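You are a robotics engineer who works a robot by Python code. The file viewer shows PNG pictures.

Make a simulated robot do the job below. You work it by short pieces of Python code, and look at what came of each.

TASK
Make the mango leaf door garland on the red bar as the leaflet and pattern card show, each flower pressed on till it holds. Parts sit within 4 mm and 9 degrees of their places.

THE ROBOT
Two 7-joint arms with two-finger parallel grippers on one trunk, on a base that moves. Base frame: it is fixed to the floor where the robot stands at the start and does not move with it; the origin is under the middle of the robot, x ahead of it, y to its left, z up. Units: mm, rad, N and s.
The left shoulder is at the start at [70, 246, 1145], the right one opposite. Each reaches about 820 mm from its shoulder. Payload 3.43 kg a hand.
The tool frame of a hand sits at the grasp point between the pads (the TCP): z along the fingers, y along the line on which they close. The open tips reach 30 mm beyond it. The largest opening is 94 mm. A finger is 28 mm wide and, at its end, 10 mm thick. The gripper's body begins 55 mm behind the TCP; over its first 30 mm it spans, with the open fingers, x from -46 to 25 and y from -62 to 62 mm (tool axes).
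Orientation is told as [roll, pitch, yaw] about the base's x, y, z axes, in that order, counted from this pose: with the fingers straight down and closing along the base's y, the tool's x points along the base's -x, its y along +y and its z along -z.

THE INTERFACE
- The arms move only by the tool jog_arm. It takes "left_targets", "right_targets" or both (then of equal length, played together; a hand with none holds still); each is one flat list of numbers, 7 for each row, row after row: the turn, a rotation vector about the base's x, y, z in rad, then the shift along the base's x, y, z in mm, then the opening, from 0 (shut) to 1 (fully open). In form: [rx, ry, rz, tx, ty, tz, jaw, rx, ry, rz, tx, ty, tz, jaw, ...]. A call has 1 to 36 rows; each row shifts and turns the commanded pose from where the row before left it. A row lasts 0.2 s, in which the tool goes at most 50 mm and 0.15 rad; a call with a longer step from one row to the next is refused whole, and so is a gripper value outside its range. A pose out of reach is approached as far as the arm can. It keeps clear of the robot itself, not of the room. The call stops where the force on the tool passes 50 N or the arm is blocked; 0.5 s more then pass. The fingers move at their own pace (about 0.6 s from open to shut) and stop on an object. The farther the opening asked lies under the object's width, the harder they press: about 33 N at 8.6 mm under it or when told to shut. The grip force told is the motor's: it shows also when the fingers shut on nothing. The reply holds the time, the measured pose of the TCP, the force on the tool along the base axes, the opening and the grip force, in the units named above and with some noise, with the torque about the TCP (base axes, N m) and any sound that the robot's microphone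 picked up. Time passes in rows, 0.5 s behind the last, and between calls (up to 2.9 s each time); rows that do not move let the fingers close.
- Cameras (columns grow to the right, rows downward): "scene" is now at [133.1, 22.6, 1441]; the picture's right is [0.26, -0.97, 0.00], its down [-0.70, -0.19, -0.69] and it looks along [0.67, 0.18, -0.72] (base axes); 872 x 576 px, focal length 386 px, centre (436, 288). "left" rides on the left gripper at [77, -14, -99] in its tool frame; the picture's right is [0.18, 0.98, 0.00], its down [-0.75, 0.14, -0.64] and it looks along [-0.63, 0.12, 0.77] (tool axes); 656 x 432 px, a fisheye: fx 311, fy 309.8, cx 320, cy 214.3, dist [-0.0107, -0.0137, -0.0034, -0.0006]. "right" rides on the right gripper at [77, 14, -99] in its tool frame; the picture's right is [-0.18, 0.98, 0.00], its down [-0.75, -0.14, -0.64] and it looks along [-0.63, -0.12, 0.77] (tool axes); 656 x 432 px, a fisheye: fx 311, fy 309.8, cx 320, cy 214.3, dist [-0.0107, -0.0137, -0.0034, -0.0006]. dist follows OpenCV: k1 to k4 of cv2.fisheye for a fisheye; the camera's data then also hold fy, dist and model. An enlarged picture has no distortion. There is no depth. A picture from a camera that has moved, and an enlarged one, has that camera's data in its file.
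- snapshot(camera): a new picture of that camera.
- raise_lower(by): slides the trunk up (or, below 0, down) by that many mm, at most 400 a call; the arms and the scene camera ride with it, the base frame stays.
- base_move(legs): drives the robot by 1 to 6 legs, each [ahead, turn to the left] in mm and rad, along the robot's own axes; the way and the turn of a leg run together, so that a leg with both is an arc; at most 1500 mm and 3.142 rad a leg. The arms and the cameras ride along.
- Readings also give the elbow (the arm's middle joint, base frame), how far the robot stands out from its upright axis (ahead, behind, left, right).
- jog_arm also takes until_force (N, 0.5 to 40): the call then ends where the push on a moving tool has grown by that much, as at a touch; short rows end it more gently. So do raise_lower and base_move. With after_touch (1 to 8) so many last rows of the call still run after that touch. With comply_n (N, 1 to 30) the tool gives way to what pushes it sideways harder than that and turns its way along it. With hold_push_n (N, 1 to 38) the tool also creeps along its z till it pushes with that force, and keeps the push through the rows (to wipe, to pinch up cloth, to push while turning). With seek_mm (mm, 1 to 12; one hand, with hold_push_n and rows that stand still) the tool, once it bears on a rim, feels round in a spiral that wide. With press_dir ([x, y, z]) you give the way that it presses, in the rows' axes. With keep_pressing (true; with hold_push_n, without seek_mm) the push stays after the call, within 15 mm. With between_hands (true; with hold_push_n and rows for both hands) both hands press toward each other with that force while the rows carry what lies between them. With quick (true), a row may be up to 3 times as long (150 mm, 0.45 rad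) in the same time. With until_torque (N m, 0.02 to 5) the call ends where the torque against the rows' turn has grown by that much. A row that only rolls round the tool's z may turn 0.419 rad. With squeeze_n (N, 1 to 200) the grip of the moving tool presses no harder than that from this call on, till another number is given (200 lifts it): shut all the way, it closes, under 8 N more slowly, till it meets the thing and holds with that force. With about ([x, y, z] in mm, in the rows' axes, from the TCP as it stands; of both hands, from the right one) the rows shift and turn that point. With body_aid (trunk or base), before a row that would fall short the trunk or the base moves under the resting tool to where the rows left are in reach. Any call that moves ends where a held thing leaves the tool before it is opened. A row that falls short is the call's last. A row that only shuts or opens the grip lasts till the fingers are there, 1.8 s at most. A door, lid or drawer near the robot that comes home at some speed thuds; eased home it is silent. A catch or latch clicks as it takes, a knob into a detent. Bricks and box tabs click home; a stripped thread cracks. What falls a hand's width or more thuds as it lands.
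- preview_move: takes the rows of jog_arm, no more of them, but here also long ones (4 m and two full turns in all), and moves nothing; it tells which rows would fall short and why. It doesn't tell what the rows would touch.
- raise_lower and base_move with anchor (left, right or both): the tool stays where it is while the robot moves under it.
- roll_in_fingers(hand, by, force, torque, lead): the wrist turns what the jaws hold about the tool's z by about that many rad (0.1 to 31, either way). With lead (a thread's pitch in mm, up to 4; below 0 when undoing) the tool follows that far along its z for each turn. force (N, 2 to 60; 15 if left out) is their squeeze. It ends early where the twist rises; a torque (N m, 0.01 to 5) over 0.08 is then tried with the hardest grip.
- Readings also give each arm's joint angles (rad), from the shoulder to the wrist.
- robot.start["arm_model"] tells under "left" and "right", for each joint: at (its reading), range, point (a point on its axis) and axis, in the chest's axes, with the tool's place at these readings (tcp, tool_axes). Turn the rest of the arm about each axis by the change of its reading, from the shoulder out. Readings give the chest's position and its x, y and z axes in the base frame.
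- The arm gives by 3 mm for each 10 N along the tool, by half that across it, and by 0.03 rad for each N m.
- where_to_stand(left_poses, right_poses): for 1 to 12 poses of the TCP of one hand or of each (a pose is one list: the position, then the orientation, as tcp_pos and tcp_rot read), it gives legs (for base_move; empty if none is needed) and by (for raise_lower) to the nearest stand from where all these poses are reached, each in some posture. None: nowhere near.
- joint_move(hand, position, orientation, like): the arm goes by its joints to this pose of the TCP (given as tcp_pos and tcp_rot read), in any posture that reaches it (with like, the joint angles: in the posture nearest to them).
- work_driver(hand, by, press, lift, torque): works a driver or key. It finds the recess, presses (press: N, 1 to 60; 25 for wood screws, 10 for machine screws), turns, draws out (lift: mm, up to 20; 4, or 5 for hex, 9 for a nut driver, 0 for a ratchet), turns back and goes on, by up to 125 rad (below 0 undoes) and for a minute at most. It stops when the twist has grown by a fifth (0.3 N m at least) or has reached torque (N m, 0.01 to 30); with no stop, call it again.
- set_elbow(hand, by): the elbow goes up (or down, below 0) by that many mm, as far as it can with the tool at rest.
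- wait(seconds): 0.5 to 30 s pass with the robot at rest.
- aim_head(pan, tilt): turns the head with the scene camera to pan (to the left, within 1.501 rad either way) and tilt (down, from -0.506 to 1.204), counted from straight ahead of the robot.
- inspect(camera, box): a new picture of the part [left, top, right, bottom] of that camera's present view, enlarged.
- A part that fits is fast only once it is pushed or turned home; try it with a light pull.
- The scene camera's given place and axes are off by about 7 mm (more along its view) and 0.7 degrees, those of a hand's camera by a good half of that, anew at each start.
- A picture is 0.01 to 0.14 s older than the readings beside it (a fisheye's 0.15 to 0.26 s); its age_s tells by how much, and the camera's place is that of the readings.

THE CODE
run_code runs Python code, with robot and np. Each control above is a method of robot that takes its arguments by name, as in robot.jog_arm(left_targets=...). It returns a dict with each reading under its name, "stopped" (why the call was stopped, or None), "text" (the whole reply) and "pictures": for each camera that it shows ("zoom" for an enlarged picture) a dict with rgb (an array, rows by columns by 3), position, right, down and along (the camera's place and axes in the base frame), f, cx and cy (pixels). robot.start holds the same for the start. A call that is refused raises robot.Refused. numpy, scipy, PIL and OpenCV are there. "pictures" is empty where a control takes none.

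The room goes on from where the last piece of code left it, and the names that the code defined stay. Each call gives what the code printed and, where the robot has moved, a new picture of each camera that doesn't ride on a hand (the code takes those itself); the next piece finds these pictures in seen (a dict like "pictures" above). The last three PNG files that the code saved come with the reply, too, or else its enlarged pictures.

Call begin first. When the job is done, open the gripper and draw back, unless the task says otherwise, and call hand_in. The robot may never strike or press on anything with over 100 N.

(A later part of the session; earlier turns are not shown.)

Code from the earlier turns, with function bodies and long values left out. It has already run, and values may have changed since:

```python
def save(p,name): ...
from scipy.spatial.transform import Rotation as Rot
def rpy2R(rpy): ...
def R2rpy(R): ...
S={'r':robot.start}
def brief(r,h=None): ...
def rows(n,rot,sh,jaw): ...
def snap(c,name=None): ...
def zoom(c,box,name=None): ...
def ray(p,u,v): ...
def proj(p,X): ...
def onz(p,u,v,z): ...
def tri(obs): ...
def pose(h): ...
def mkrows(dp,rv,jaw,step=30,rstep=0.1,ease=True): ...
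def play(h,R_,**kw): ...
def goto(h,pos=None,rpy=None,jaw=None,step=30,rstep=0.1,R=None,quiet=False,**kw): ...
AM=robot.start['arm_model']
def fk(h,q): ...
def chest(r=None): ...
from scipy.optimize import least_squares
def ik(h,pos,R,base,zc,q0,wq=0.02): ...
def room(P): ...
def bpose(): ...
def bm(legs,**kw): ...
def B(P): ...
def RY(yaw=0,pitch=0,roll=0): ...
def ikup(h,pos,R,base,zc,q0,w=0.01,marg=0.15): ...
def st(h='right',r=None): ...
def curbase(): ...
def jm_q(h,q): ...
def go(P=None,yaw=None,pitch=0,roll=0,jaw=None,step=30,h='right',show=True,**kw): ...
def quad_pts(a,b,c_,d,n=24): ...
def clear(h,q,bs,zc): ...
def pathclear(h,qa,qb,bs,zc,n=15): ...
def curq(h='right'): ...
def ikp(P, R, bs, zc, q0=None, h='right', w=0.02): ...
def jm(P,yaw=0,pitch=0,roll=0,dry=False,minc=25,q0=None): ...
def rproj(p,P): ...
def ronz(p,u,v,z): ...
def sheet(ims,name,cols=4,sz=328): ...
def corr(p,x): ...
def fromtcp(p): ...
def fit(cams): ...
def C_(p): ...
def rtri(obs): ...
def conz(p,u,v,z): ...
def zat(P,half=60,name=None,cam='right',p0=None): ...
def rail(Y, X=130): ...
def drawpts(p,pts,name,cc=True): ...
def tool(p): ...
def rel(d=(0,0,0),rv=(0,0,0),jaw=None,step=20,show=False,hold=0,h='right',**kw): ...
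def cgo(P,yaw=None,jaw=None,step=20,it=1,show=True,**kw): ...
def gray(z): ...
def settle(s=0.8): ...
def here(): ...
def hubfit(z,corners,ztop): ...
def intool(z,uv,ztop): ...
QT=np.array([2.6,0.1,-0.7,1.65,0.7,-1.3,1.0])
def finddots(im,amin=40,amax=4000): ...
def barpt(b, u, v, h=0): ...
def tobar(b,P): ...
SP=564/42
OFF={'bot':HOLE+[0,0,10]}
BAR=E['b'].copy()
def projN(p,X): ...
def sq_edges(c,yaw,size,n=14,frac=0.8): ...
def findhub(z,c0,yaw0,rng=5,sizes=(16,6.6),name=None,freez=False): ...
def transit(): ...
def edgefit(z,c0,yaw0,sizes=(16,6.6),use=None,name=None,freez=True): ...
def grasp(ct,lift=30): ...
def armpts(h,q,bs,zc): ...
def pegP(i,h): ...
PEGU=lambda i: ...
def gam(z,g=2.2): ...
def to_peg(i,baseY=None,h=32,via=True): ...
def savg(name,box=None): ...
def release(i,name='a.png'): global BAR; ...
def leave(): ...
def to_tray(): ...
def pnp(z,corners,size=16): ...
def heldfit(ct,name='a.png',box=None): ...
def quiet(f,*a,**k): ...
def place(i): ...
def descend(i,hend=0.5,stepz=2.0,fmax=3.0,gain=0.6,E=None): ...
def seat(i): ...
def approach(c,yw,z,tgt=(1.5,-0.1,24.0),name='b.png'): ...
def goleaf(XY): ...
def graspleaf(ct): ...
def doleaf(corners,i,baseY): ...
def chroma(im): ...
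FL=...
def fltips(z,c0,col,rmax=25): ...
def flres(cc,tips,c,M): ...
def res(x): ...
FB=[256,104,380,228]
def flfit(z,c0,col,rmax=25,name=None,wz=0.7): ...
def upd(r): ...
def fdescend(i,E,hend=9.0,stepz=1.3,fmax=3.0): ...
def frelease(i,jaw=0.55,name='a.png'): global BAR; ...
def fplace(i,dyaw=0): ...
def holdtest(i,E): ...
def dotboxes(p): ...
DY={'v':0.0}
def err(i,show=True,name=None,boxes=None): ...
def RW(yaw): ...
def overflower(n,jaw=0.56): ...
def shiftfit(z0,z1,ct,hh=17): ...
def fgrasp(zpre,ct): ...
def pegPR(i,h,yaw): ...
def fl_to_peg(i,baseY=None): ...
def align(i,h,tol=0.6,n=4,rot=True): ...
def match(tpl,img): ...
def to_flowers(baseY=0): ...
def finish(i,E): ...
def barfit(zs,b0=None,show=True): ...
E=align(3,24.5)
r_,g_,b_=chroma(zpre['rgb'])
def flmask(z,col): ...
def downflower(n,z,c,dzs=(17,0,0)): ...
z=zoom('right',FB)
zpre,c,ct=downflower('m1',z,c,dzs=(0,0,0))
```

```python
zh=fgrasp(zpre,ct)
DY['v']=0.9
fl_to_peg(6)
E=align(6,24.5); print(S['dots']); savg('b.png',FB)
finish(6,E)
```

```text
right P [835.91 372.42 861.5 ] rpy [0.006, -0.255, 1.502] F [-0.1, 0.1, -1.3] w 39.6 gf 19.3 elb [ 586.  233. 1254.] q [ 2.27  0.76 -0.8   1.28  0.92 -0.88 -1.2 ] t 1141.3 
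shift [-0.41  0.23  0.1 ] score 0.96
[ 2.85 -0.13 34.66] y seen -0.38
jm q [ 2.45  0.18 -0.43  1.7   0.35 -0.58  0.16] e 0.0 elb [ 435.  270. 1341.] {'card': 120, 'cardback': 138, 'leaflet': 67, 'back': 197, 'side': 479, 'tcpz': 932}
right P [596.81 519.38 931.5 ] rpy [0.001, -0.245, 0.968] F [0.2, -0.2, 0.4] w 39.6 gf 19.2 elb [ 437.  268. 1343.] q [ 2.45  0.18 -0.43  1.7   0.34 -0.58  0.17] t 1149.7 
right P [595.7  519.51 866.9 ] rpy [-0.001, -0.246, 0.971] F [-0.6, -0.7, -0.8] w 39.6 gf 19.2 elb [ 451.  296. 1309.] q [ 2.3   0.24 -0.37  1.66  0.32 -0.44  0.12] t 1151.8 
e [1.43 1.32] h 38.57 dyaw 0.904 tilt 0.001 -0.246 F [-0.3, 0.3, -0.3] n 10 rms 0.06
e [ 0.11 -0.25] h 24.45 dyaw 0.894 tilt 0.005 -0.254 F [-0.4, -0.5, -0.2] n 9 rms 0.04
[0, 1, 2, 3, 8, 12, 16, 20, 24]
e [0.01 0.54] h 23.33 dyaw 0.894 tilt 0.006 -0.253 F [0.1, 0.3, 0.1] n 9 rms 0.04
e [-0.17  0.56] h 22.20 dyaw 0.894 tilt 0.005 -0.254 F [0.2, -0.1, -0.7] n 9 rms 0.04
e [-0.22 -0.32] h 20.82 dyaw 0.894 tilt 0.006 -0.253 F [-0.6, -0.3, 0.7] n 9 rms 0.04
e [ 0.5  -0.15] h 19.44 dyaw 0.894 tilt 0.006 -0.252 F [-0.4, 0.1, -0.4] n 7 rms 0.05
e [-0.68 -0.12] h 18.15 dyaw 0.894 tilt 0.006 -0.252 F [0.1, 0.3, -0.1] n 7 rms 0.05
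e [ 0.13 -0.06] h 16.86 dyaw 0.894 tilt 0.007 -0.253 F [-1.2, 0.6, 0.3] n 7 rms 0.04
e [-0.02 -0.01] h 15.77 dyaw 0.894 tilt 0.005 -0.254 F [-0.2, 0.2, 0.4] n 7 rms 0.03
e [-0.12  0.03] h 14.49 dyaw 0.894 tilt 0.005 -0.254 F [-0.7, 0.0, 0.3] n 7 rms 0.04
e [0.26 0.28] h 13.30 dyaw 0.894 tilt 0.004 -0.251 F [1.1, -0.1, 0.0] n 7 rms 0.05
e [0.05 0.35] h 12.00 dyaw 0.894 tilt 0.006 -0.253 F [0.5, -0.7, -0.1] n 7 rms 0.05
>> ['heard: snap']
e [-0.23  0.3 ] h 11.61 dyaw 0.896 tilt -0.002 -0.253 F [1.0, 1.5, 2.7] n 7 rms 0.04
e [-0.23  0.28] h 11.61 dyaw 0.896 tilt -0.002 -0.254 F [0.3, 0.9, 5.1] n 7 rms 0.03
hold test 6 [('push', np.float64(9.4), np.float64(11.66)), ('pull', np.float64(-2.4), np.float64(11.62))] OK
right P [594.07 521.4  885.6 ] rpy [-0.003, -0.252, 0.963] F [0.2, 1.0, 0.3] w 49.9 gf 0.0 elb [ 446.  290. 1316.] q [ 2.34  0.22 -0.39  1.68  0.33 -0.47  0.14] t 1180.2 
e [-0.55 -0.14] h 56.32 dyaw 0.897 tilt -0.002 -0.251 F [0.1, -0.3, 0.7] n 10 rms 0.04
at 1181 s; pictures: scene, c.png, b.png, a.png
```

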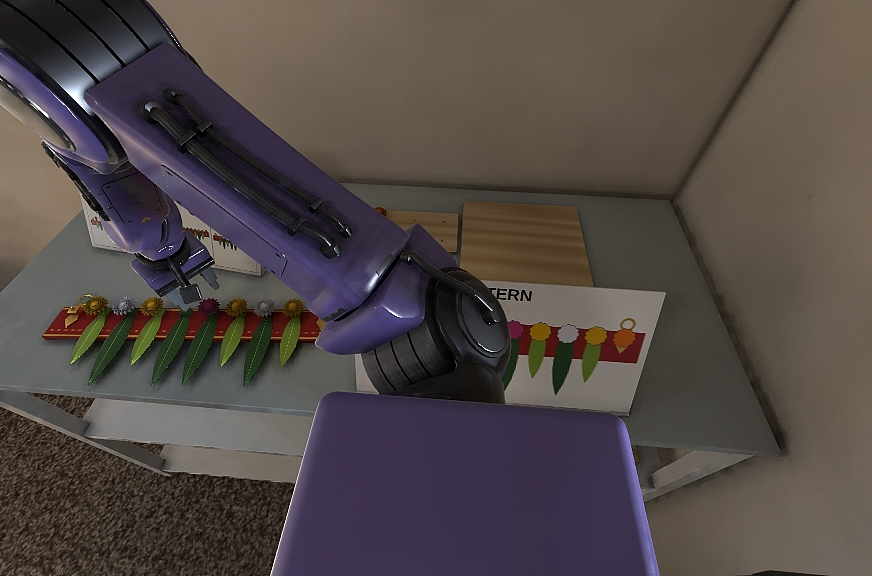

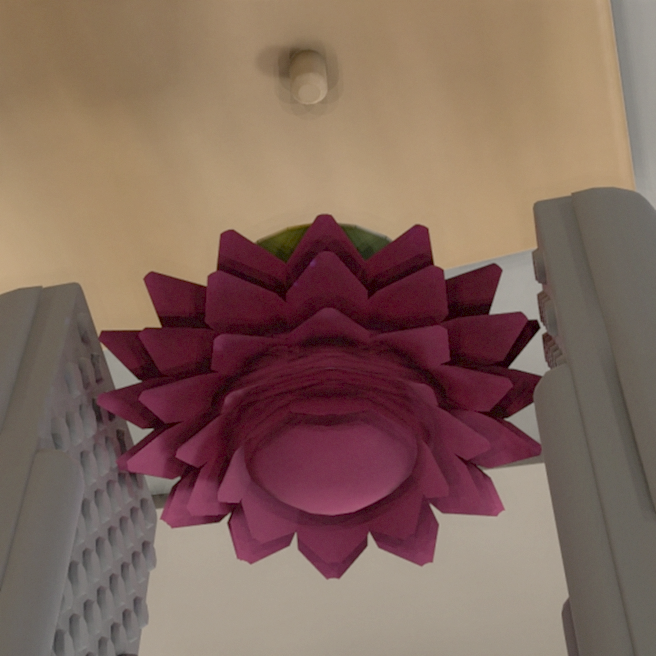

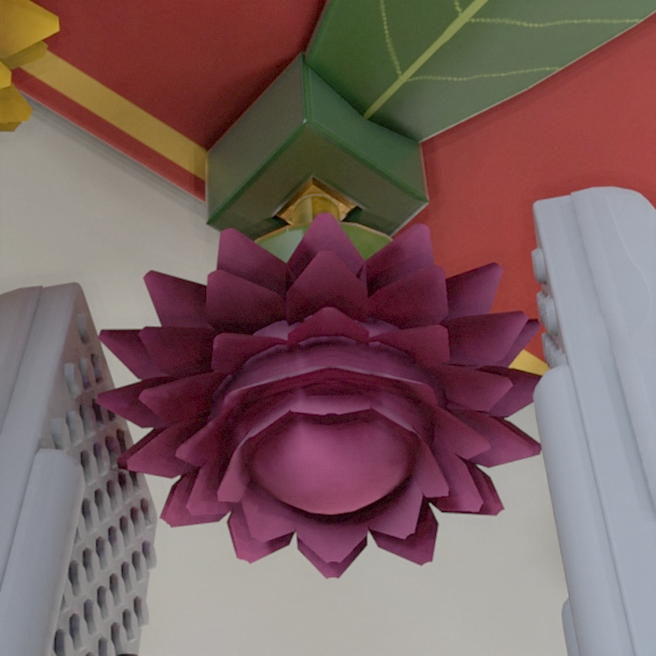

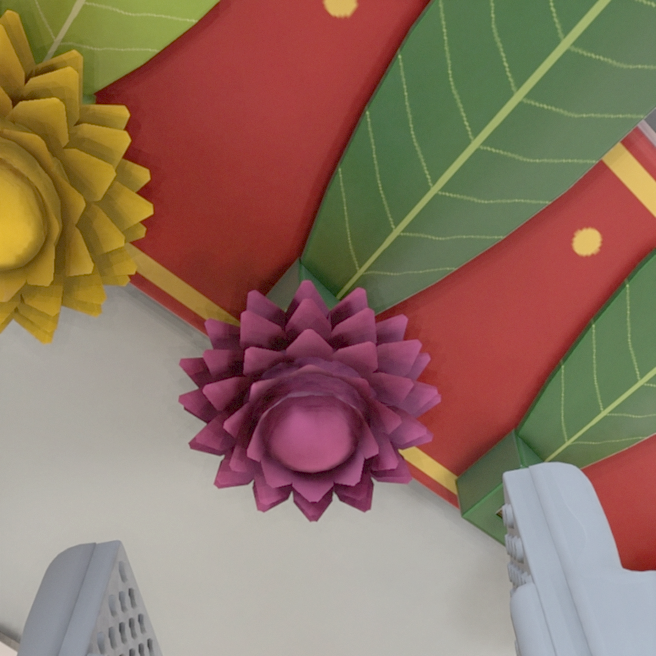

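```python
quiet(to_flowers)
DY['v']=0.9; DY['p']=0.0
FL['m2']=np.array([901,305.5])
z,c=overflower('m2')
zpre,c,ct=downflower('m2',z,c)
```

```text
jm q [ 2.39  0.94 -0.81  0.96  0.45 -1.24 -0.18] e 0.0 elb [ 618.  190. 1239.] {'card': 120, 'cardback': 139, 'leaflet': 75, 'back': 90, 'side': 479, 'tcpz': 911}
right P [901.4  305.17 910.9 ] rpy [0.0, -0.001, 0.896] F [0.5, 0.2, 0.6] w 49.9 gf 0.0 elb [ 621.  189. 1241.] q [ 2.38  0.93 -0.81  0.97  0.46 -1.24 -0.19] t 1186.2 
flower [900.77 305.14 790.61] in tool [-1.44  1.49 75.6 ] n 18 rms 0.45
flower [899.79 307.7  790.78] in tool [ 0.2   0.26 53.03] n 19 rms 0.47
flower [902.61 305.2  790.83] in tool [ 0.24 -0.14 36.41] n 18 rms 0.49
right P [899.95 308.88 826.1 ] rpy [-0.002, -0.003, 0.896] F [0.0, 0.6, 0.2] w 52.8 gf 0.0 elb [ 628.  195. 1185.] q [ 2.07  1.05 -0.55  0.85  0.43 -1.13 -0.22] t 1193.5
at 1194 s; pictures: scene, b.png
```

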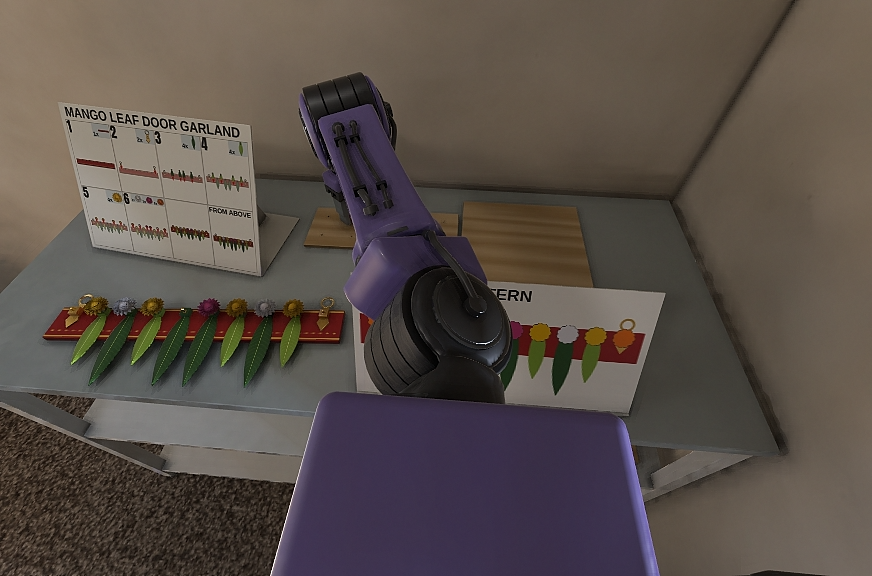

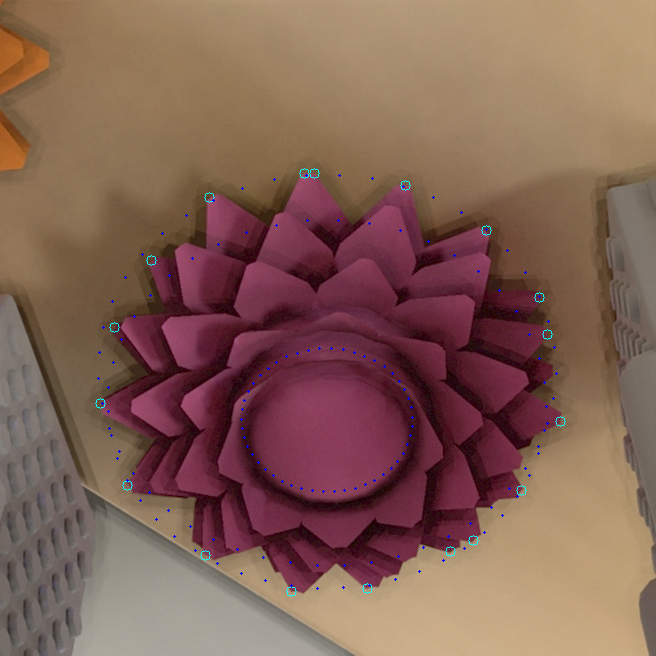

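```python
zh=fgrasp(zpre,ct)
quiet(fl_to_peg,5,baseY=80)
E=align(5,24.5); print(S['dots'])
finish(5,E)
```

```text
right P [901.75 307.4  861.  ] rpy [-0.001, 0.0, 0.9] F [0.5, -0.3, 0.1] w 39.8 gf 19.2 elb [ 629.  195. 1209.] q [ 2.22  1.   -0.67  0.91  0.43 -1.16 -0.2 ] t 1198.6 
shift [ 0.01 -0.15  0.  ] score 0.96
[-0.24 -0.13 36.41] y seen -0.30
base [126.93  82.25] 1.575 
e [1.01 1.31] h 39.30 dyaw 0.899 tilt 0.001 -0.004 F [-0.2, 0.1, 0.3] n 9 rms 0.04
e [-0.35 -0.23] h 24.88 dyaw 0.899 tilt 0.000 -0.002 F [-0.5, -0.3, -0.5] n 9 rms 0.04
[0, 1, 2, 3, 4, 8, 12, 16, 20]
e [-0.29 -0.16] h 23.67 dyaw 0.899 tilt 0.000 -0.003 F [0.6, -0.4, -0.1] n 9 rms 0.05
e [0.31 0.04] h 22.40 dyaw 0.899 tilt 0.001 -0.003 F [0.4, -0.1, 0.5] n 9 rms 0.03
e [0.1  0.09] h 21.17 dyaw 0.899 tilt 0.000 -0.002 F [-0.3, -0.6, 0.1] n 9 rms 0.04
e [0.06 0.15] h 19.95 dyaw 0.899 tilt -0.000 -0.002 F [0.4, -0.1, 0.3] n 9 rms 0.05
e [-0.04  0.21] h 18.72 dyaw 0.899 tilt -0.000 -0.002 F [-0.1, 0.6, 0.4] n 9 rms 0.04
e [ 0.44 -0.28] h 17.61 dyaw 0.899 tilt 0.001 -0.003 F [0.4, 0.2, -0.3] n 9 rms 0.03
e [ 0.33 -0.19] h 16.34 dyaw 0.899 tilt 0.000 -0.002 F [-0.4, 0.3, 0.2] n 9 rms 0.05
e [ 0.06 -0.09] h 14.86 dyaw 0.899 tilt 0.001 -0.002 F [-0.3, -0.1, -1.2] n 9 rms 0.06
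e [-0.06 -0.04] h 13.71 dyaw 0.899 tilt 0.000 -0.003 F [-0.4, 0.4, 0.1] n 9 rms 0.04
e [-0.18  0.04] h 12.53 dyaw 0.899 tilt -0.001 -0.004 F [-0.2, -0.5, -0.6] n 9 rms 0.04
e [-0.23  0.15] h 11.53 dyaw 0.899 tilt -0.001 -0.003 F [0.1, -0.7, 0.8] n 9 rms 0.04
>> ['heard: snap']
e [-0.01 -0.05] h 11.91 dyaw 0.899 tilt -0.001 -0.003 F [0.1, -1.2, 5.6] n 9 rms 0.05
hold test 5 [('push', np.float64(10.8), np.float64(11.76)), ('pull', np.float64(-2.8), np.float64(11.75))] OK
right P [592.96 578.06 885.1 ] rpy [-0.001, 0.004, 0.965] F [0.5, -0.2, 0.0] w 49.7 gf 0.1 elb [ 463.  373. 1306.] q [ 2.31  0.29 -0.38  1.55  0.36 -0.85  0.26] t 1240.0 
e [-0.39 -0.31] h 55.69 dyaw 0.898 tilt -0.001 0.004 F [-0.8, -0.2, -0.4] n 9 rms 0.05
at 1241 s; pictures: scene, c.png, a.png
```

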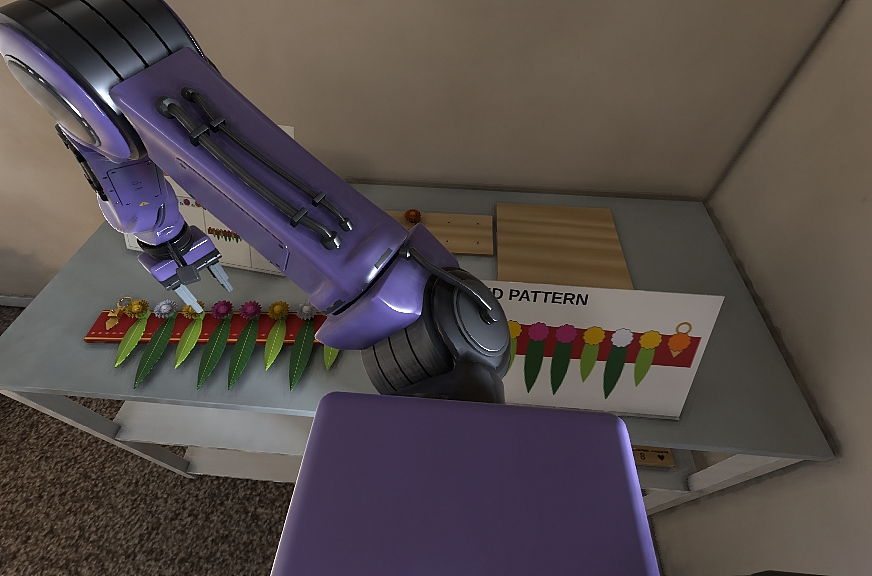

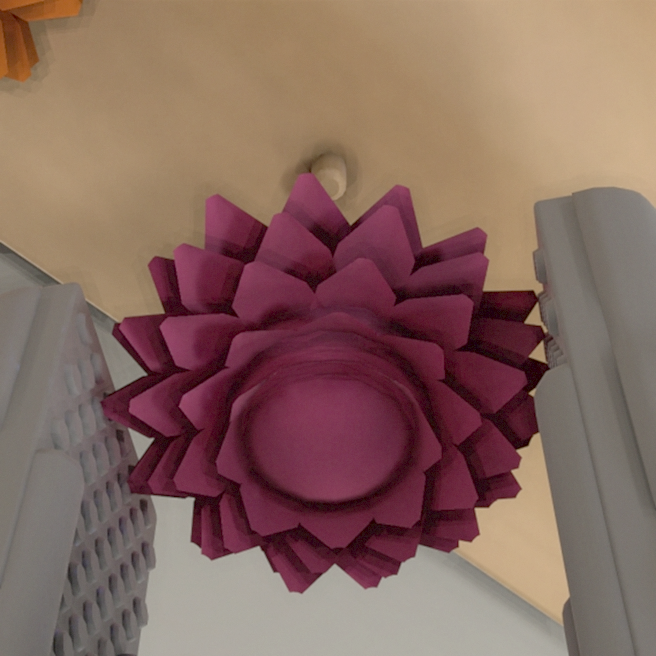

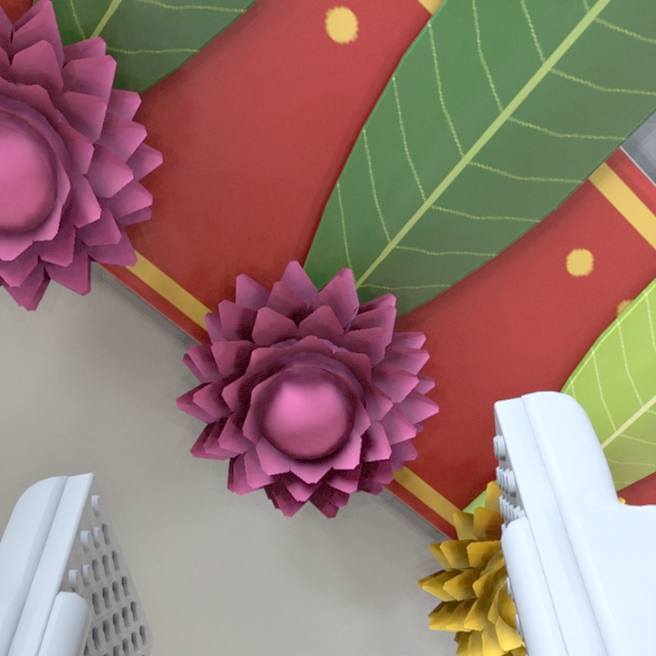

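```python
quiet(to_flowers)
DY['v']=-0.9; DY['p']=0.0
z,c=overflower('o1')
r_,g_,b_=chroma(z['rgb']); print(np.round(r_[328,::25],2))
```

```text
base [126.13  -0.41] 1.5748 
jm q [ 2.47  0.66 -1.1   1.48  0.72 -1.    1.26] e 0.0 elb [ 570.  213. 1299.] {'card': 121, 'cardback': 140, 'leaflet': 106, 'back': 152, 'side': 479, 'tcpz': 911}
right P [839.   248.03 911.  ] rpy [0.001, -0.001, -0.899] F [0.9, 0.0, 0.3] w 49.7 gf 0.0 elb [ 569.  209. 1299.] q [ 2.48  0.66 -1.1   1.48  0.71 -1.    1.26] t 1249.1 
flower [837.9  249.74 790.03] in tool [ 1.18 -0.97 75.24] n 18 rms 0.34
[0.45 0.45 0.45 0.45 0.44 0.45 0.65 0.65 0.67 0.71 0.72 0.63 0.63 0.62 0.63 0.63 0.65 0.67 0.69 0.64 0.69 0.47 0.48 0.47 0.46 0.45 0.34]
at 1252 s; pictures: scene, b.png
```

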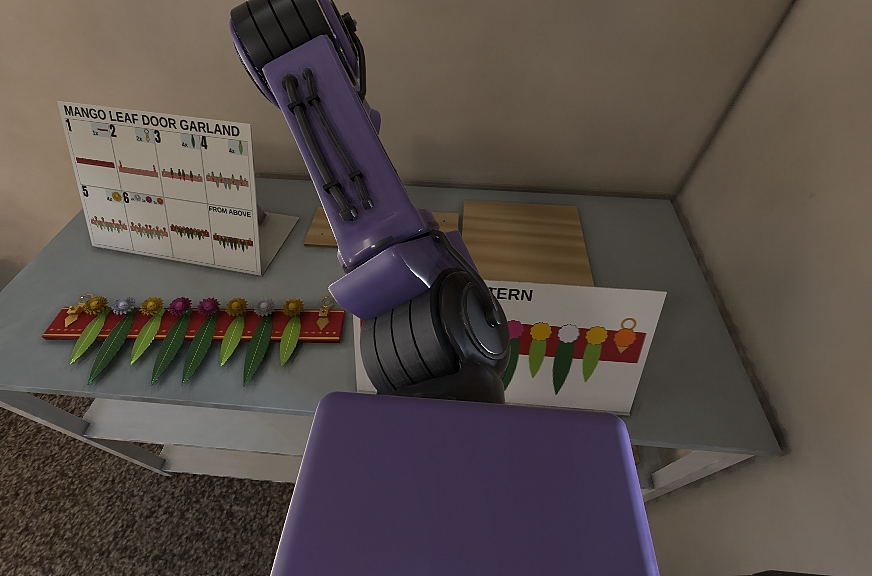

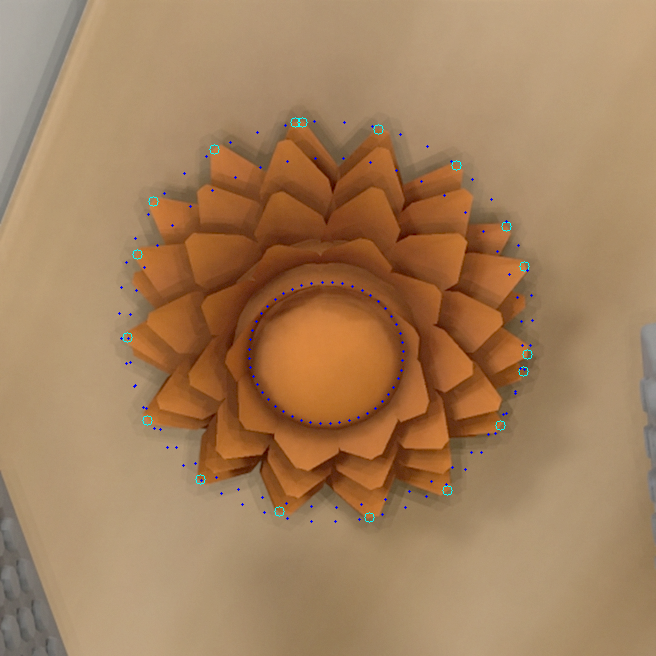

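```python
zpre,c,ct=downflower('o1',z,c)
zh=fgrasp(zpre,ct)
quiet(fl_to_peg,1,baseY=290)
E=align(1,24.5); print(S['dots']); snap('right','a.png'); st()
```

```text
flower [838.96 249.95 789.98] in tool [ 0.03  0.13 53.1 ] n 18 rms 0.29
flower [837.3  249.86 790.28] in tool [-0.56  0.44 36.02] n 17 rms 0.29
right P [837.05 250.11 826.7 ] rpy [-0.005, 0.004, -0.899] F [0.1, 0.0, 0.2] w 52.9 gf 0.2 elb [ 599.  213. 1248.] q [ 2.32  0.82 -0.93  1.41  0.68 -0.85  1.22] t 1256.6 
right P [837.46 249.93 861.1 ] rpy [-0.007, 0.003, -0.901] F [-0.2, -0.1, 0.1] w 40.4 gf 19.3 elb [ 588.  216. 1270.] q [ 2.4   0.75 -1.01  1.45  0.69 -0.91  1.23] t 1262.0 
shift [-0.34 -0.4   0.  ] score 0.98
[-1.4  -0.13 36.02] y seen 0.04
base [126.51 290.01] 1.5747 
e [-1.13  1.96] h 40.39 dyaw -0.898 tilt 0.004 -0.004 F [-0.8, 0.1, -0.4] n 7 rms 0.05
e [-0.29 -0.52] h 24.20 dyaw -0.899 tilt -0.003 0.002 F [0.0, 0.9, -0.7] n 6 rms 0.04
[0, 1, 2, 3, 4, 8]
right P [576.97 793.37 854.4 ] rpy [-0.004, 0.002, -0.833] F [0.0, 0.9, -0.7] w 40.4 gf 19.8 elb [ 460.  600. 1291.] q [ 2.24  0.28 -0.35  1.55  0.39 -0.78  2.03] t 1274.1
at 1274 s; pictures: scene, b.png, c.png, a.png
```

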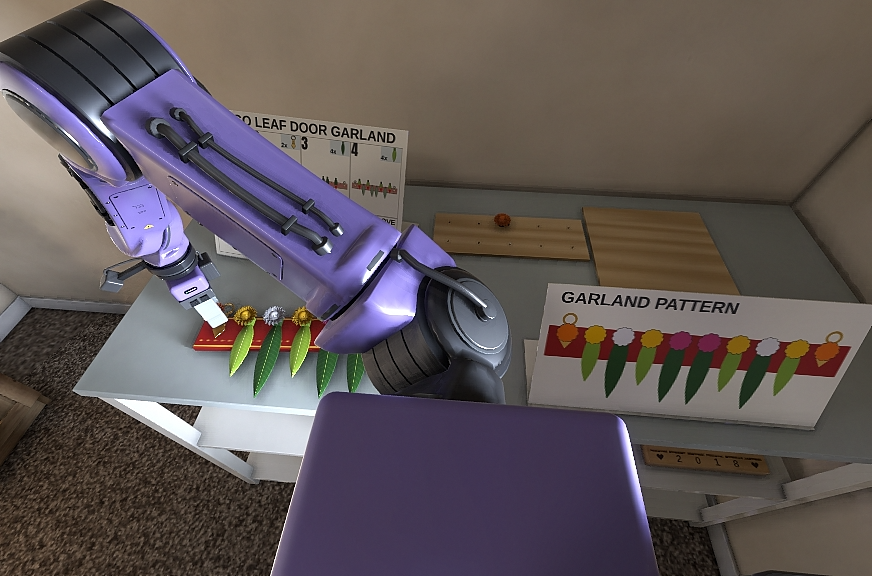

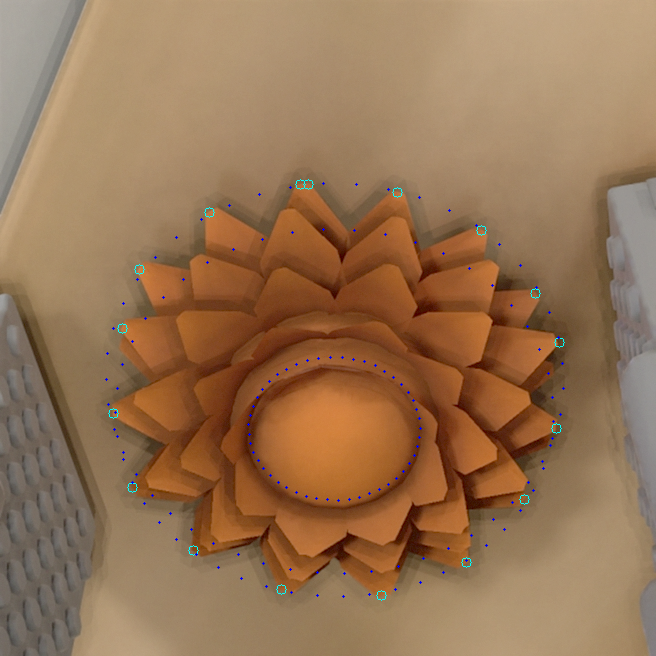

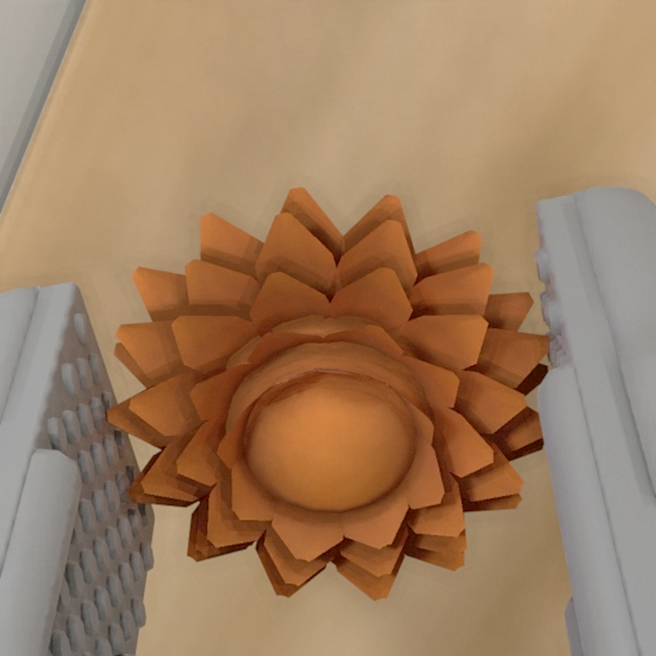

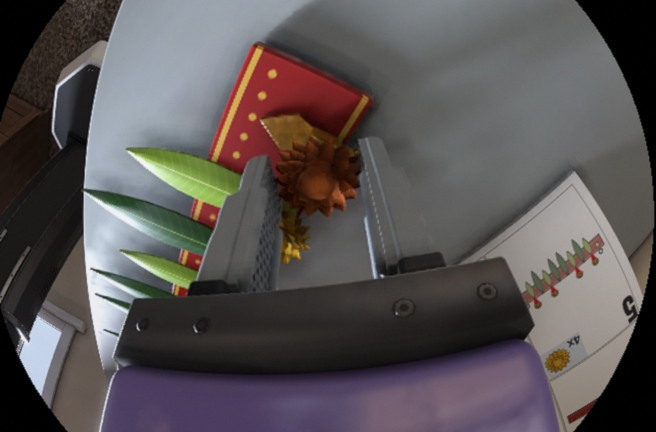

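```python
import inspect as _i
print(DY)
finish(1,E)
```

```text
{'v': -0.9, 'p': 0.0}
e [-0.33 -0.41] h 22.91 dyaw -0.898 tilt -0.005 0.002 F [-1.0, -0.2, 0.8] n 6 rms 0.05
e [ 0.6  -0.39] h 21.91 dyaw -0.898 tilt -0.002 0.002 F [-0.6, -0.4, 0.0] n 7 rms 0.05
e [ 0.26 -0.2 ] h 20.24 dyaw -0.898 tilt -0.004 -0.001 F [-1.3, -0.4, 0.0] n 7 rms 0.05
e [ 0.03 -0.06] h 19.09 dyaw -0.898 tilt -0.003 0.002 F [0.2, 0.2, -0.5] n 7 rms 0.05
e [-0.1   0.09] h 17.66 dyaw -0.898 tilt -0.004 0.002 F [-0.5, -0.1, 0.5] n 7 rms 0.05
e [-0.11  0.18] h 16.36 dyaw -0.898 tilt -0.004 0.001 F [0.0, -0.3, -0.1] n 7 rms 0.05
e [-0.11  0.25] h 15.28 dyaw -0.898 tilt -0.005 0.002 F [0.0, -0.3, 0.0] n 7 rms 0.04
e [-0.09  0.29] h 14.11 dyaw -0.898 tilt -0.004 0.002 F [-0.6, -0.7, 0.3] n 7 rms 0.05
e [-0.09  0.32] h 12.89 dyaw -0.898 tilt -0.005 0.003 F [0.0, -0.3, 0.0] n 7 rms 0.05
e [ 0.08 -0.12] h 11.39 dyaw -0.898 tilt -0.003 0.001 F [-0.1, -0.7, 0.1] n 7 rms 0.05
>> ['heard: snap']
e [0.33 0.25] h 11.88 dyaw -0.898 tilt 0.003 0.004 F [0.3, -2.7, 3.1] n 7 rms 0.06
hold test 1 [('push', np.float64(9.5), np.float64(11.87)), ('pull', np.float64(-1.9), np.float64(11.69))] OK
right P [577.49 793.1  886.2 ] rpy [-0.006, 0.008, -0.832] F [-0.1, -0.4, 0.3] w 50.2 gf 0.0 elb [ 456.  583. 1308.] q [ 2.32  0.27 -0.37  1.58  0.39 -0.84  2.06] t 1300.1 
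e [0.37 0.18] h 56.88 dyaw -0.898 tilt -0.005 0.008 F [-0.3, -0.7, 0.2] n 6 rms 0.05
at 1301 s; pictures: scene, a.png
```

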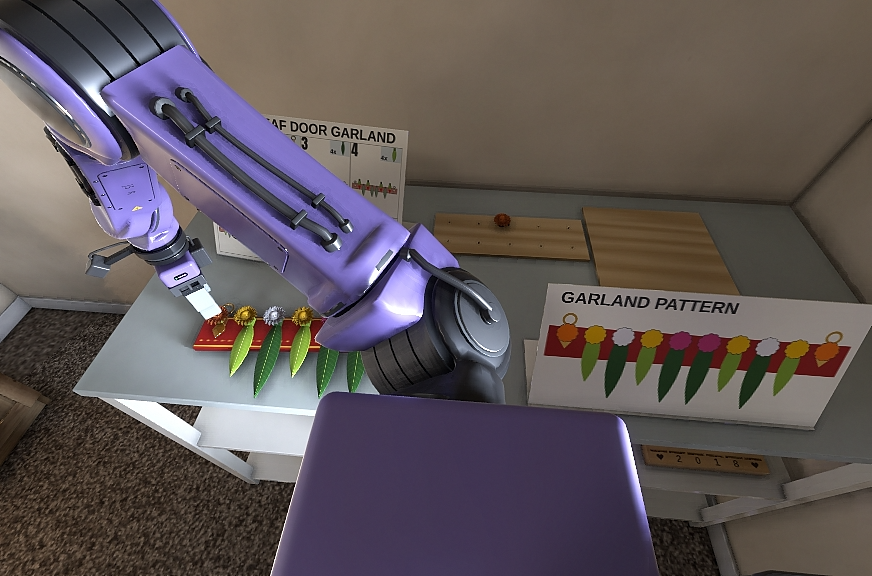

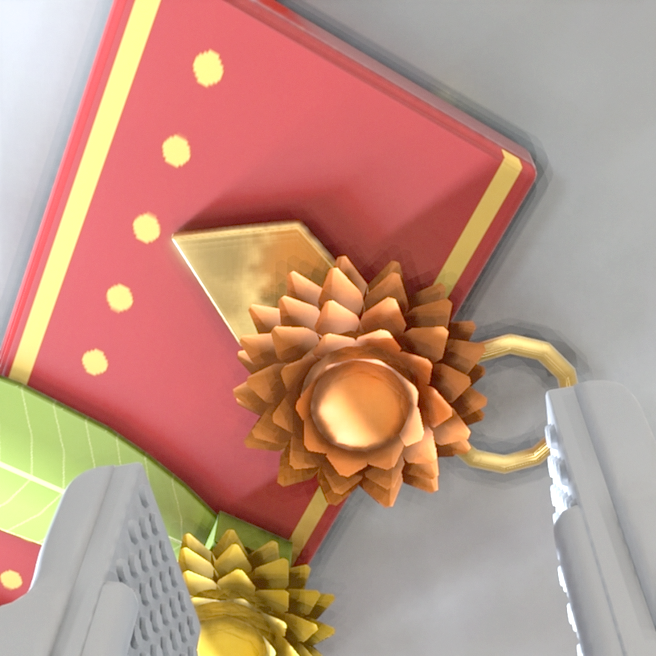

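```python
quiet(to_flowers)
DY['v']=-0.9; DY['p']=0
print(FL['o2'])
z,c=overflower('o2')
print(z,c)
```

```text
base [126.82   1.15] 1.5764 
[903.02 251.16]
jm q [ 2.44  0.89 -1.03  1.11  0.62 -1.17  1.4 ] e 0.0 elb [ 613.  189. 1258.] {'card': 122, 'cardback': 141, 'leaflet': 98, 'back': 88, 'side': 481, 'tcpz': 911}
right P [904.67 252.07 910.9 ] rpy [0.001, 0.001, -0.901] F [-0.2, -0.7, 0.5] w 50.2 gf 0.1 elb [ 613.  187. 1255.] q [ 2.44  0.89 -1.03  1.11  0.63 -1.18  1.4 ] t 1310.6 
flower [905.36 251.17 790.42] in tool [-0.1  -0.27 76.27] n 17 rms 0.44
{'position': array([889.7, 259.5, 966.5]), 'right': array([0.92, 0.4 , 0.  ]), 'down': array([ 0.31, -0.7 ,  0.64]), 'along': array([ 0.26, -0.59, -0.77]), 'f': 1681.9, 'cx': 363.5, 'cy': 769.3, 'age_s': 0.216, 'rgb': array([[[95, 71, 45],
        [95, 71, 45],
        [95, 71, 45],
        ...,
        [95, 74, 49],
        [95, 74, 49],
        [94, 73, 48]],

       [[93, 70, 43],
        [94, 70, 44],
        [95, 71, 46],
        ...,
        [95, 74, 48],
        [95, 74, 48],
        [96, 73, 49]],

       [[94, 71, 44],
        [94, 70, 44],
        [95, 72, 46],
        ...,
        [96, 74, 49],
        [95, 73, 48],
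        [95, 72, 48]],

       ...,

       [[36, 34, 32],
        [37, 34, 32],
        [36, 34, 31],
        ...,
        [67, 63, 57],
        [67, 63, 57],
        [67, 63, 57]],

       [[36, 34, 32],
        [36, 33, 30],
        [36, 34, 30],
        ...,
        [67, 64, 58],
        [67, 63, 57],
        [66, 63, 56]],

       [[36, 33, 30],
        [36, 32, 30],
        [35, 33, 29],
        ...,
        [68, 64, 58],
        [67, 63, 57],
        [67, 63, 57]]], shape=(656, 656, 3), dtype=uint8), 'tcp': (array([918.5, 188.7, 866.4]), array([[-0.57,  0.82,  0.  ],
       [ 0.82,  0.57, -0.  ],
       [-0.  ,  0.  , -1.  ]]))} [905.36 251.17 790.42]
at 1313 s; pictures: scene, b.png
```

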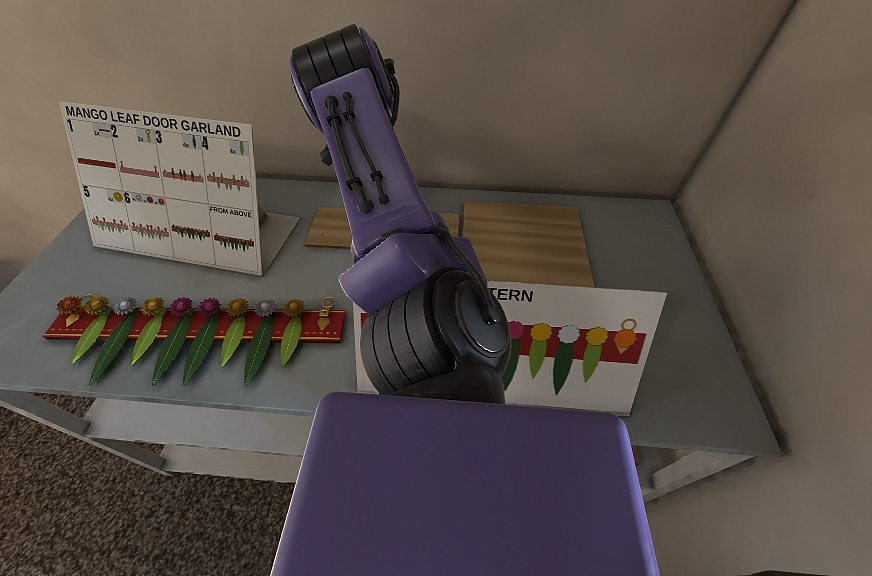

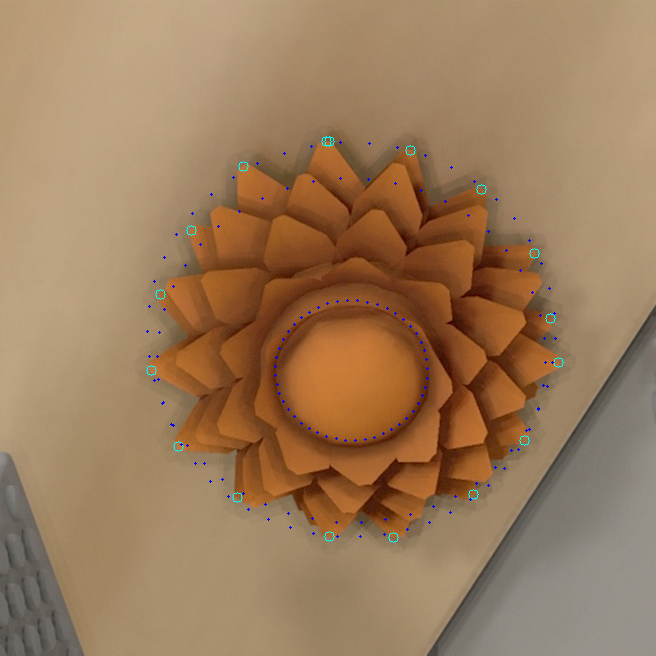

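```python
zpre,c,ct=downflower('o2',z,c)
zh=fgrasp(zpre,ct)
print(OFF)
```

```text
flower [903.27 251.05 790.63] in tool [-0.05  0.37 52.8 ] n 18 rms 0.46
flower [904.8  252.11 790.47] in tool [ 0.07  0.39 35.66] n 18 rms 0.49
right P [903.87 250.61 826.  ] rpy [0.001, -0.001, -0.901] F [0.0, 0.3, 1.2] w 52.5 gf 0.1 elb [ 628.  191. 1202.] q [ 2.2   1.03 -0.8   1.01  0.58 -1.05  1.38] t 1317.8 
right P [903.76 250.81 859.8 ] rpy [-0.001, 0.002, -0.899] F [0.3, 0.9, -0.2] w 39.5 gf 19.5 elb [ 627.  190. 1226.] q [ 2.31  0.97 -0.91  1.06  0.6  -1.1   1.38] t 1322.8 
shift [-0.49 -0.63 -0.  ] score 0.96
[-0.92 -0.13 35.66] y seen -0.24
{'bot': array([-0.92, -0.13, 35.66]), 'top': array([-1.51, -0.14, 23.52]), 'z': {'position': array([ 799.8, -242.8,  954.4]), 'right': array([ 0.25,  0.97, -0.01]), 'down': array([ 0.74, -0.19,  0.64]), 'along': array([ 0.62, -0.17, -0.77]), 'f': 2447.2, 'cx': 344.2, 'cy': 639.4, 'age_s': 0.211, 'rgb': array([[[76, 59, 37],
        [76, 59, 38],
        [78, 61, 41],
        ...,
        [88, 68, 47],
        [87, 68, 47],
        [87, 67, 46]],

       [[75, 58, 37],
        [76, 59, 39],
        [77, 61, 41],
        ...,
        [89, 69, 47],
        [89, 69, 48],
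        [88, 69, 47]],

       [[75, 58, 38],
        [76, 59, 39],
        [76, 59, 39],
        ...,
        [90, 70, 49],
        [88, 69, 47],
        [90, 71, 49]],

       ...,

       [[38, 37, 35],
        [41, 41, 39],
        [47, 47, 44],
        ...,
        [60, 59, 57],
        [58, 58, 56],
        [59, 59, 57]],

       [[37, 37, 35],
        [42, 42, 39],
        [47, 47, 44],
        ...,
        [59, 59, 57],
        [58, 58, 57],
        [58, 58, 57]],

       [[36, 36, 34],
        [42, 41, 39],
        [48, 47, 44],
        ...,
        [58, 58, 57],
        [57, 56, 55],
        [57, 55, 56]]], shape=(656, 656, 3), dtype=uint8)}}
at 1324 s; pictures: scene, b.png, c.png
```

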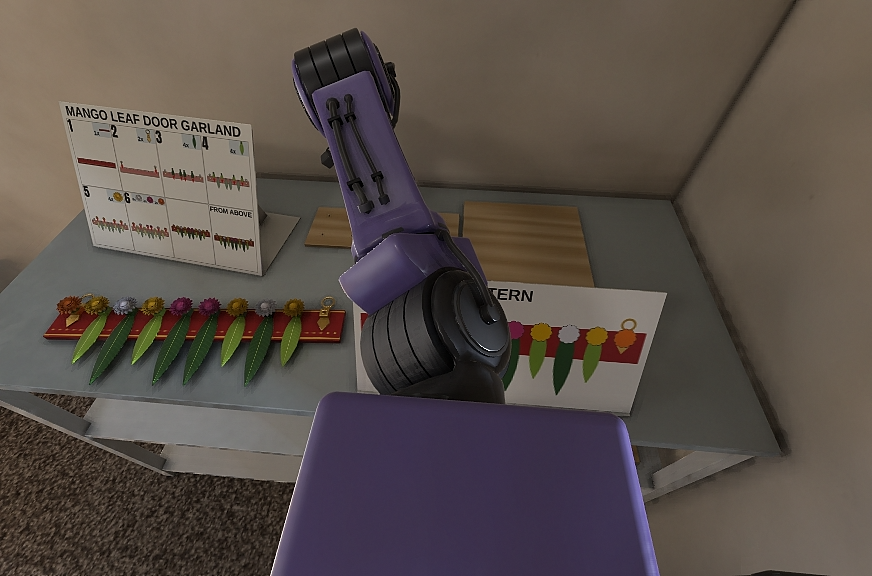

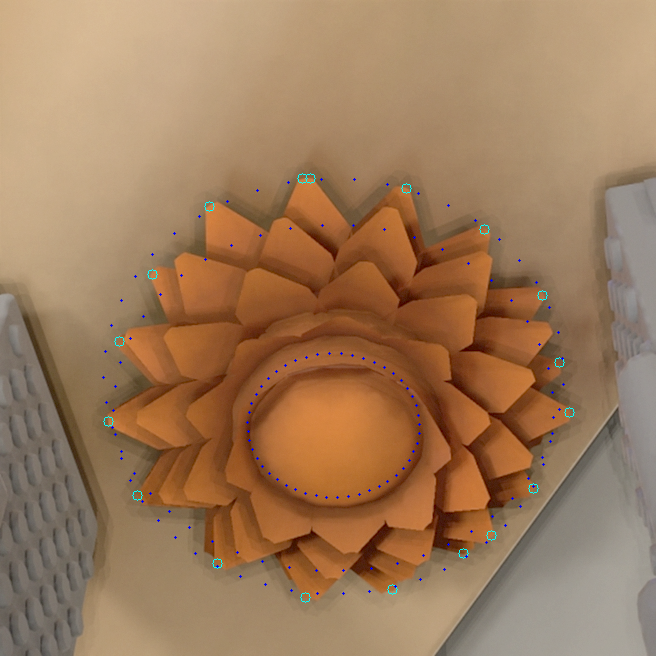

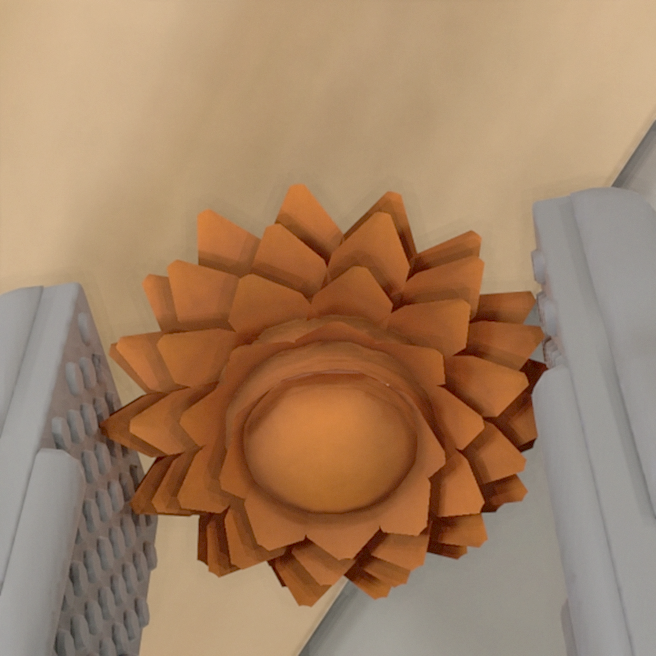

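```python
import dis
dis.dis(fl_to_peg)
```

```text
 34           RESUME                   0

 35           LOAD_GLOBAL              0 (DY)
              LOAD_CONST               1 ('v')
              BINARY_SUBSCR
              STORE_FAST               2 (dyaw)
              LOAD_GLOBAL              3 (room + NULL)
              LOAD_GLOBAL              5 (pose + NULL)
              LOAD_CONST               2 ('right')
              CALL                     1
              LOAD_CONST               3 (0)
              BINARY_SUBSCR
              CALL                     1
              STORE_FAST               3 (P)

 36           LOAD_FAST                3 (P)
              LOAD_CONST               4 (1)
              BINARY_SUBSCR
              LOAD_CONST               5 (330)
              COMPARE_OP             148 (bool(>))
              POP_JUMP_IF_FALSE       10 (to L1)
              LOAD_GLOBAL              7 (rel + NULL)
              LOAD_CONST               6 ((0, -70, 25))
              LOAD_CONST               7 (15)
              LOAD_CONST               8 (('step',))
              CALL_KW                  2
              STORE_FAST               4 (r)

 37   L1:     LOAD_GLOBAL              7 (rel + NULL)
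              LOAD_CONST               3 (0)
              LOAD_CONST               3 (0)
              LOAD_CONST               9 (950)
              LOAD_GLOBAL              3 (room + NULL)
              LOAD_GLOBAL              5 (pose + NULL)
              LOAD_CONST               2 ('right')
              CALL                     1
              LOAD_CONST               3 (0)
              BINARY_SUBSCR
              CALL                     1
              LOAD_CONST              10 (2)
              BINARY_SUBSCR
              BINARY_OP               10 (-)
              BUILD_TUPLE              3
              LOAD_CONST              11 (25)
              LOAD_CONST               8 (('step',))
              CALL_KW                  2
              STORE_FAST               4 (r)

 38           LOAD_GLOBAL              3 (room + NULL)
              LOAD_GLOBAL              5 (pose + NULL)
              LOAD_CONST               2 ('right')
              CALL                     1
              LOAD_CONST               3 (0)
              BINARY_SUBSCR
              CALL                     1
              STORE_FAST               3 (P)

 39           LOAD_FAST                3 (P)
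              LOAD_CONST               4 (1)
              BINARY_SUBSCR
              LOAD_CONST              12 (285)
              COMPARE_OP             148 (bool(>))
              POP_JUMP_IF_FALSE       11 (to L2)
              LOAD_GLOBAL              9 (go + NULL)
              LOAD_CONST              13 ((790, 270, 960))
              LOAD_CONST              14 (False)
              LOAD_CONST              11 (25)
              LOAD_CONST              15 (('show', 'step'))
              CALL_KW                  3
              STORE_FAST               4 (r)

 40   L2:     LOAD_FAST                1 (baseY)
              POP_JUMP_IF_NONE        89 (to L3)
              LOAD_GLOBAL             11 (abs + NULL)
              LOAD_GLOBAL             13 (bpose + NULL)
              CALL                     0
              LOAD_CONST               4 (1)
              BINARY_SUBSCR
              LOAD_FAST                1 (baseY)
              BINARY_OP               10 (-)
              CALL                     1
              LOAD_CONST              16 (20)
              COMPARE_OP             148 (bool(>))
              POP_JUMP_IF_FALSE       60 (to L3)

 41           LOAD_GLOBAL             15 (jm + NULL)
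              LOAD_CONST              17 (620)
              LOAD_GLOBAL             17 (max + NULL)
              LOAD_GLOBAL             13 (bpose + NULL)
              CALL                     0
              LOAD_CONST               4 (1)
              BINARY_SUBSCR
              LOAD_CONST              18 (400)
              BINARY_OP                0 (+)
              LOAD_CONST              19 (350)
              CALL                     2
              LOAD_CONST              20 (1060)
              BUILD_TUPLE              3
              LOAD_FAST                2 (dyaw)
              LOAD_GLOBAL              0 (DY)
              LOAD_CONST              21 ('p')
              BINARY_SUBSCR
              LOAD_GLOBAL             18 (QT)
              LOAD_CONST              22 (('yaw', 'pitch', 'q0'))
              CALL_KW                  4
              POP_TOP
              LOAD_GLOBAL             21 (rail + NULL)
              LOAD_FAST                1 (baseY)
              LOAD_CONST              23 (126)
              LOAD_CONST              24 (('X',))
              CALL_KW                  2
              POP_TOP

 42   L3:     LOAD_GLOBAL             22 (BAR)
              LOAD_CONST              25 (3)
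              BINARY_SUBSCR
              LOAD_FAST                2 (dyaw)
              BINARY_OP                0 (+)
              STORE_FAST               5 (yaw)

 43           LOAD_GLOBAL             15 (jm + NULL)
              LOAD_GLOBAL             25 (pegPR + NULL)
              LOAD_FAST                0 (i)
              LOAD_CONST              26 (105)
              LOAD_FAST                5 (yaw)
              CALL                     3
              LOAD_CONST               3 (0)
              LOAD_FAST                0 (i)
              LOAD_CONST              27 (10)
              COMPARE_OP              88 (bool(==))
              POP_JUMP_IF_FALSE        2 (to L4)
              LOAD_CONST              28 (40)
              JUMP_FORWARD             1 (to L5)
      L4:     LOAD_CONST               3 (0)
      L5:     LOAD_CONST               3 (0)
              BUILD_LIST               3
              BINARY_OP                0 (+)
              LOAD_FAST                5 (yaw)
              LOAD_GLOBAL              0 (DY)
              LOAD_CONST              21 ('p')
              BINARY_SUBSCR
              LOAD_GLOBAL             18 (QT)
              LOAD_CONST              22 (('yaw', 'pitch', 'q0'))
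              CALL_KW                  4
              POP_TOP
              LOAD_GLOBAL              7 (rel + NULL)
              LOAD_CONST               3 (0)
              LOAD_FAST                0 (i)
              LOAD_CONST              27 (10)
              COMPARE_OP              88 (bool(==))
              POP_JUMP_IF_FALSE        2 (to L6)
              LOAD_CONST              29 (-40)
              JUMP_FORWARD             1 (to L7)
      L6:     LOAD_CONST               3 (0)
      L7:     LOAD_CONST              30 (-65)
              BUILD_TUPLE              3
              LOAD_CONST               7 (15)
              LOAD_CONST              31 (True)
              LOAD_CONST              32 (('step', 'show'))
              CALL_KW                  3
              STORE_FAST               4 (r)
              RETURN_CONST             0 (None)
at 1324 s; pictures: none, as the robot has not moved
```

```python
print(curbase(), QT)
```

```text
((np.float64(126.2), np.float64(-9.6), np.float64(1.5071549320142306)), np.float64(1141.9)) [ 2.6   0.1  -0.7   1.65  0.7  -1.3   1.  ]
at 1324 s; pictures: none, as the robot has not moved
```

```python
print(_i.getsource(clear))
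bs,zc=curbase()
for by in (0,-60,-120):
  for dy in (-0.9,-0.7):
    b2=B(np.array([room(np.array([bs[0],bs[1],0]))[0], room(np.array([bs[0],bs[1],0]))[1]+by,0]))
    bs2=(b2[0],b2[1],bs[2])
    yaw=BAR[3]+dy
    for h,ey in ((105,40),(40,0),(11,0)):
        P=pegPR(10,h,yaw)+[0,ey,0]
        q,e,el=ikp(P,RY(yaw,0,0),bs2,zc,QT)
        print(by,dy,h,q.round(2),round(e,1),el.round(0),{k:round(v) for k,v in clear('right',q,bs2,zc).items()})
print(np.array(AM['right']['range']))
```

```text
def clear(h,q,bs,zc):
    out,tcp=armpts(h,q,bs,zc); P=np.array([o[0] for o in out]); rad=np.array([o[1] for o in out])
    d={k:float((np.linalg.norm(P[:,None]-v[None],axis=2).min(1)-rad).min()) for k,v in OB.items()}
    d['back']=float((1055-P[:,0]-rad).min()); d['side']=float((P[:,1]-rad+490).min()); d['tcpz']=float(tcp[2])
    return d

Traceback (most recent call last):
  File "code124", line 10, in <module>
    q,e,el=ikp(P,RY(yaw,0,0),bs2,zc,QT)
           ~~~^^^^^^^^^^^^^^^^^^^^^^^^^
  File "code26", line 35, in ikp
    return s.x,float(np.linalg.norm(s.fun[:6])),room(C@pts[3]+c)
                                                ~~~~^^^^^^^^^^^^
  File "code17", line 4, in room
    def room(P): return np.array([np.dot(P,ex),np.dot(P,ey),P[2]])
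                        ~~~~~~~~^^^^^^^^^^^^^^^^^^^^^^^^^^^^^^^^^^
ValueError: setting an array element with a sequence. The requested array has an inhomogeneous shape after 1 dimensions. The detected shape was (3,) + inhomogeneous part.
at 1324 s; pictures: none, as the robot has not moved
```

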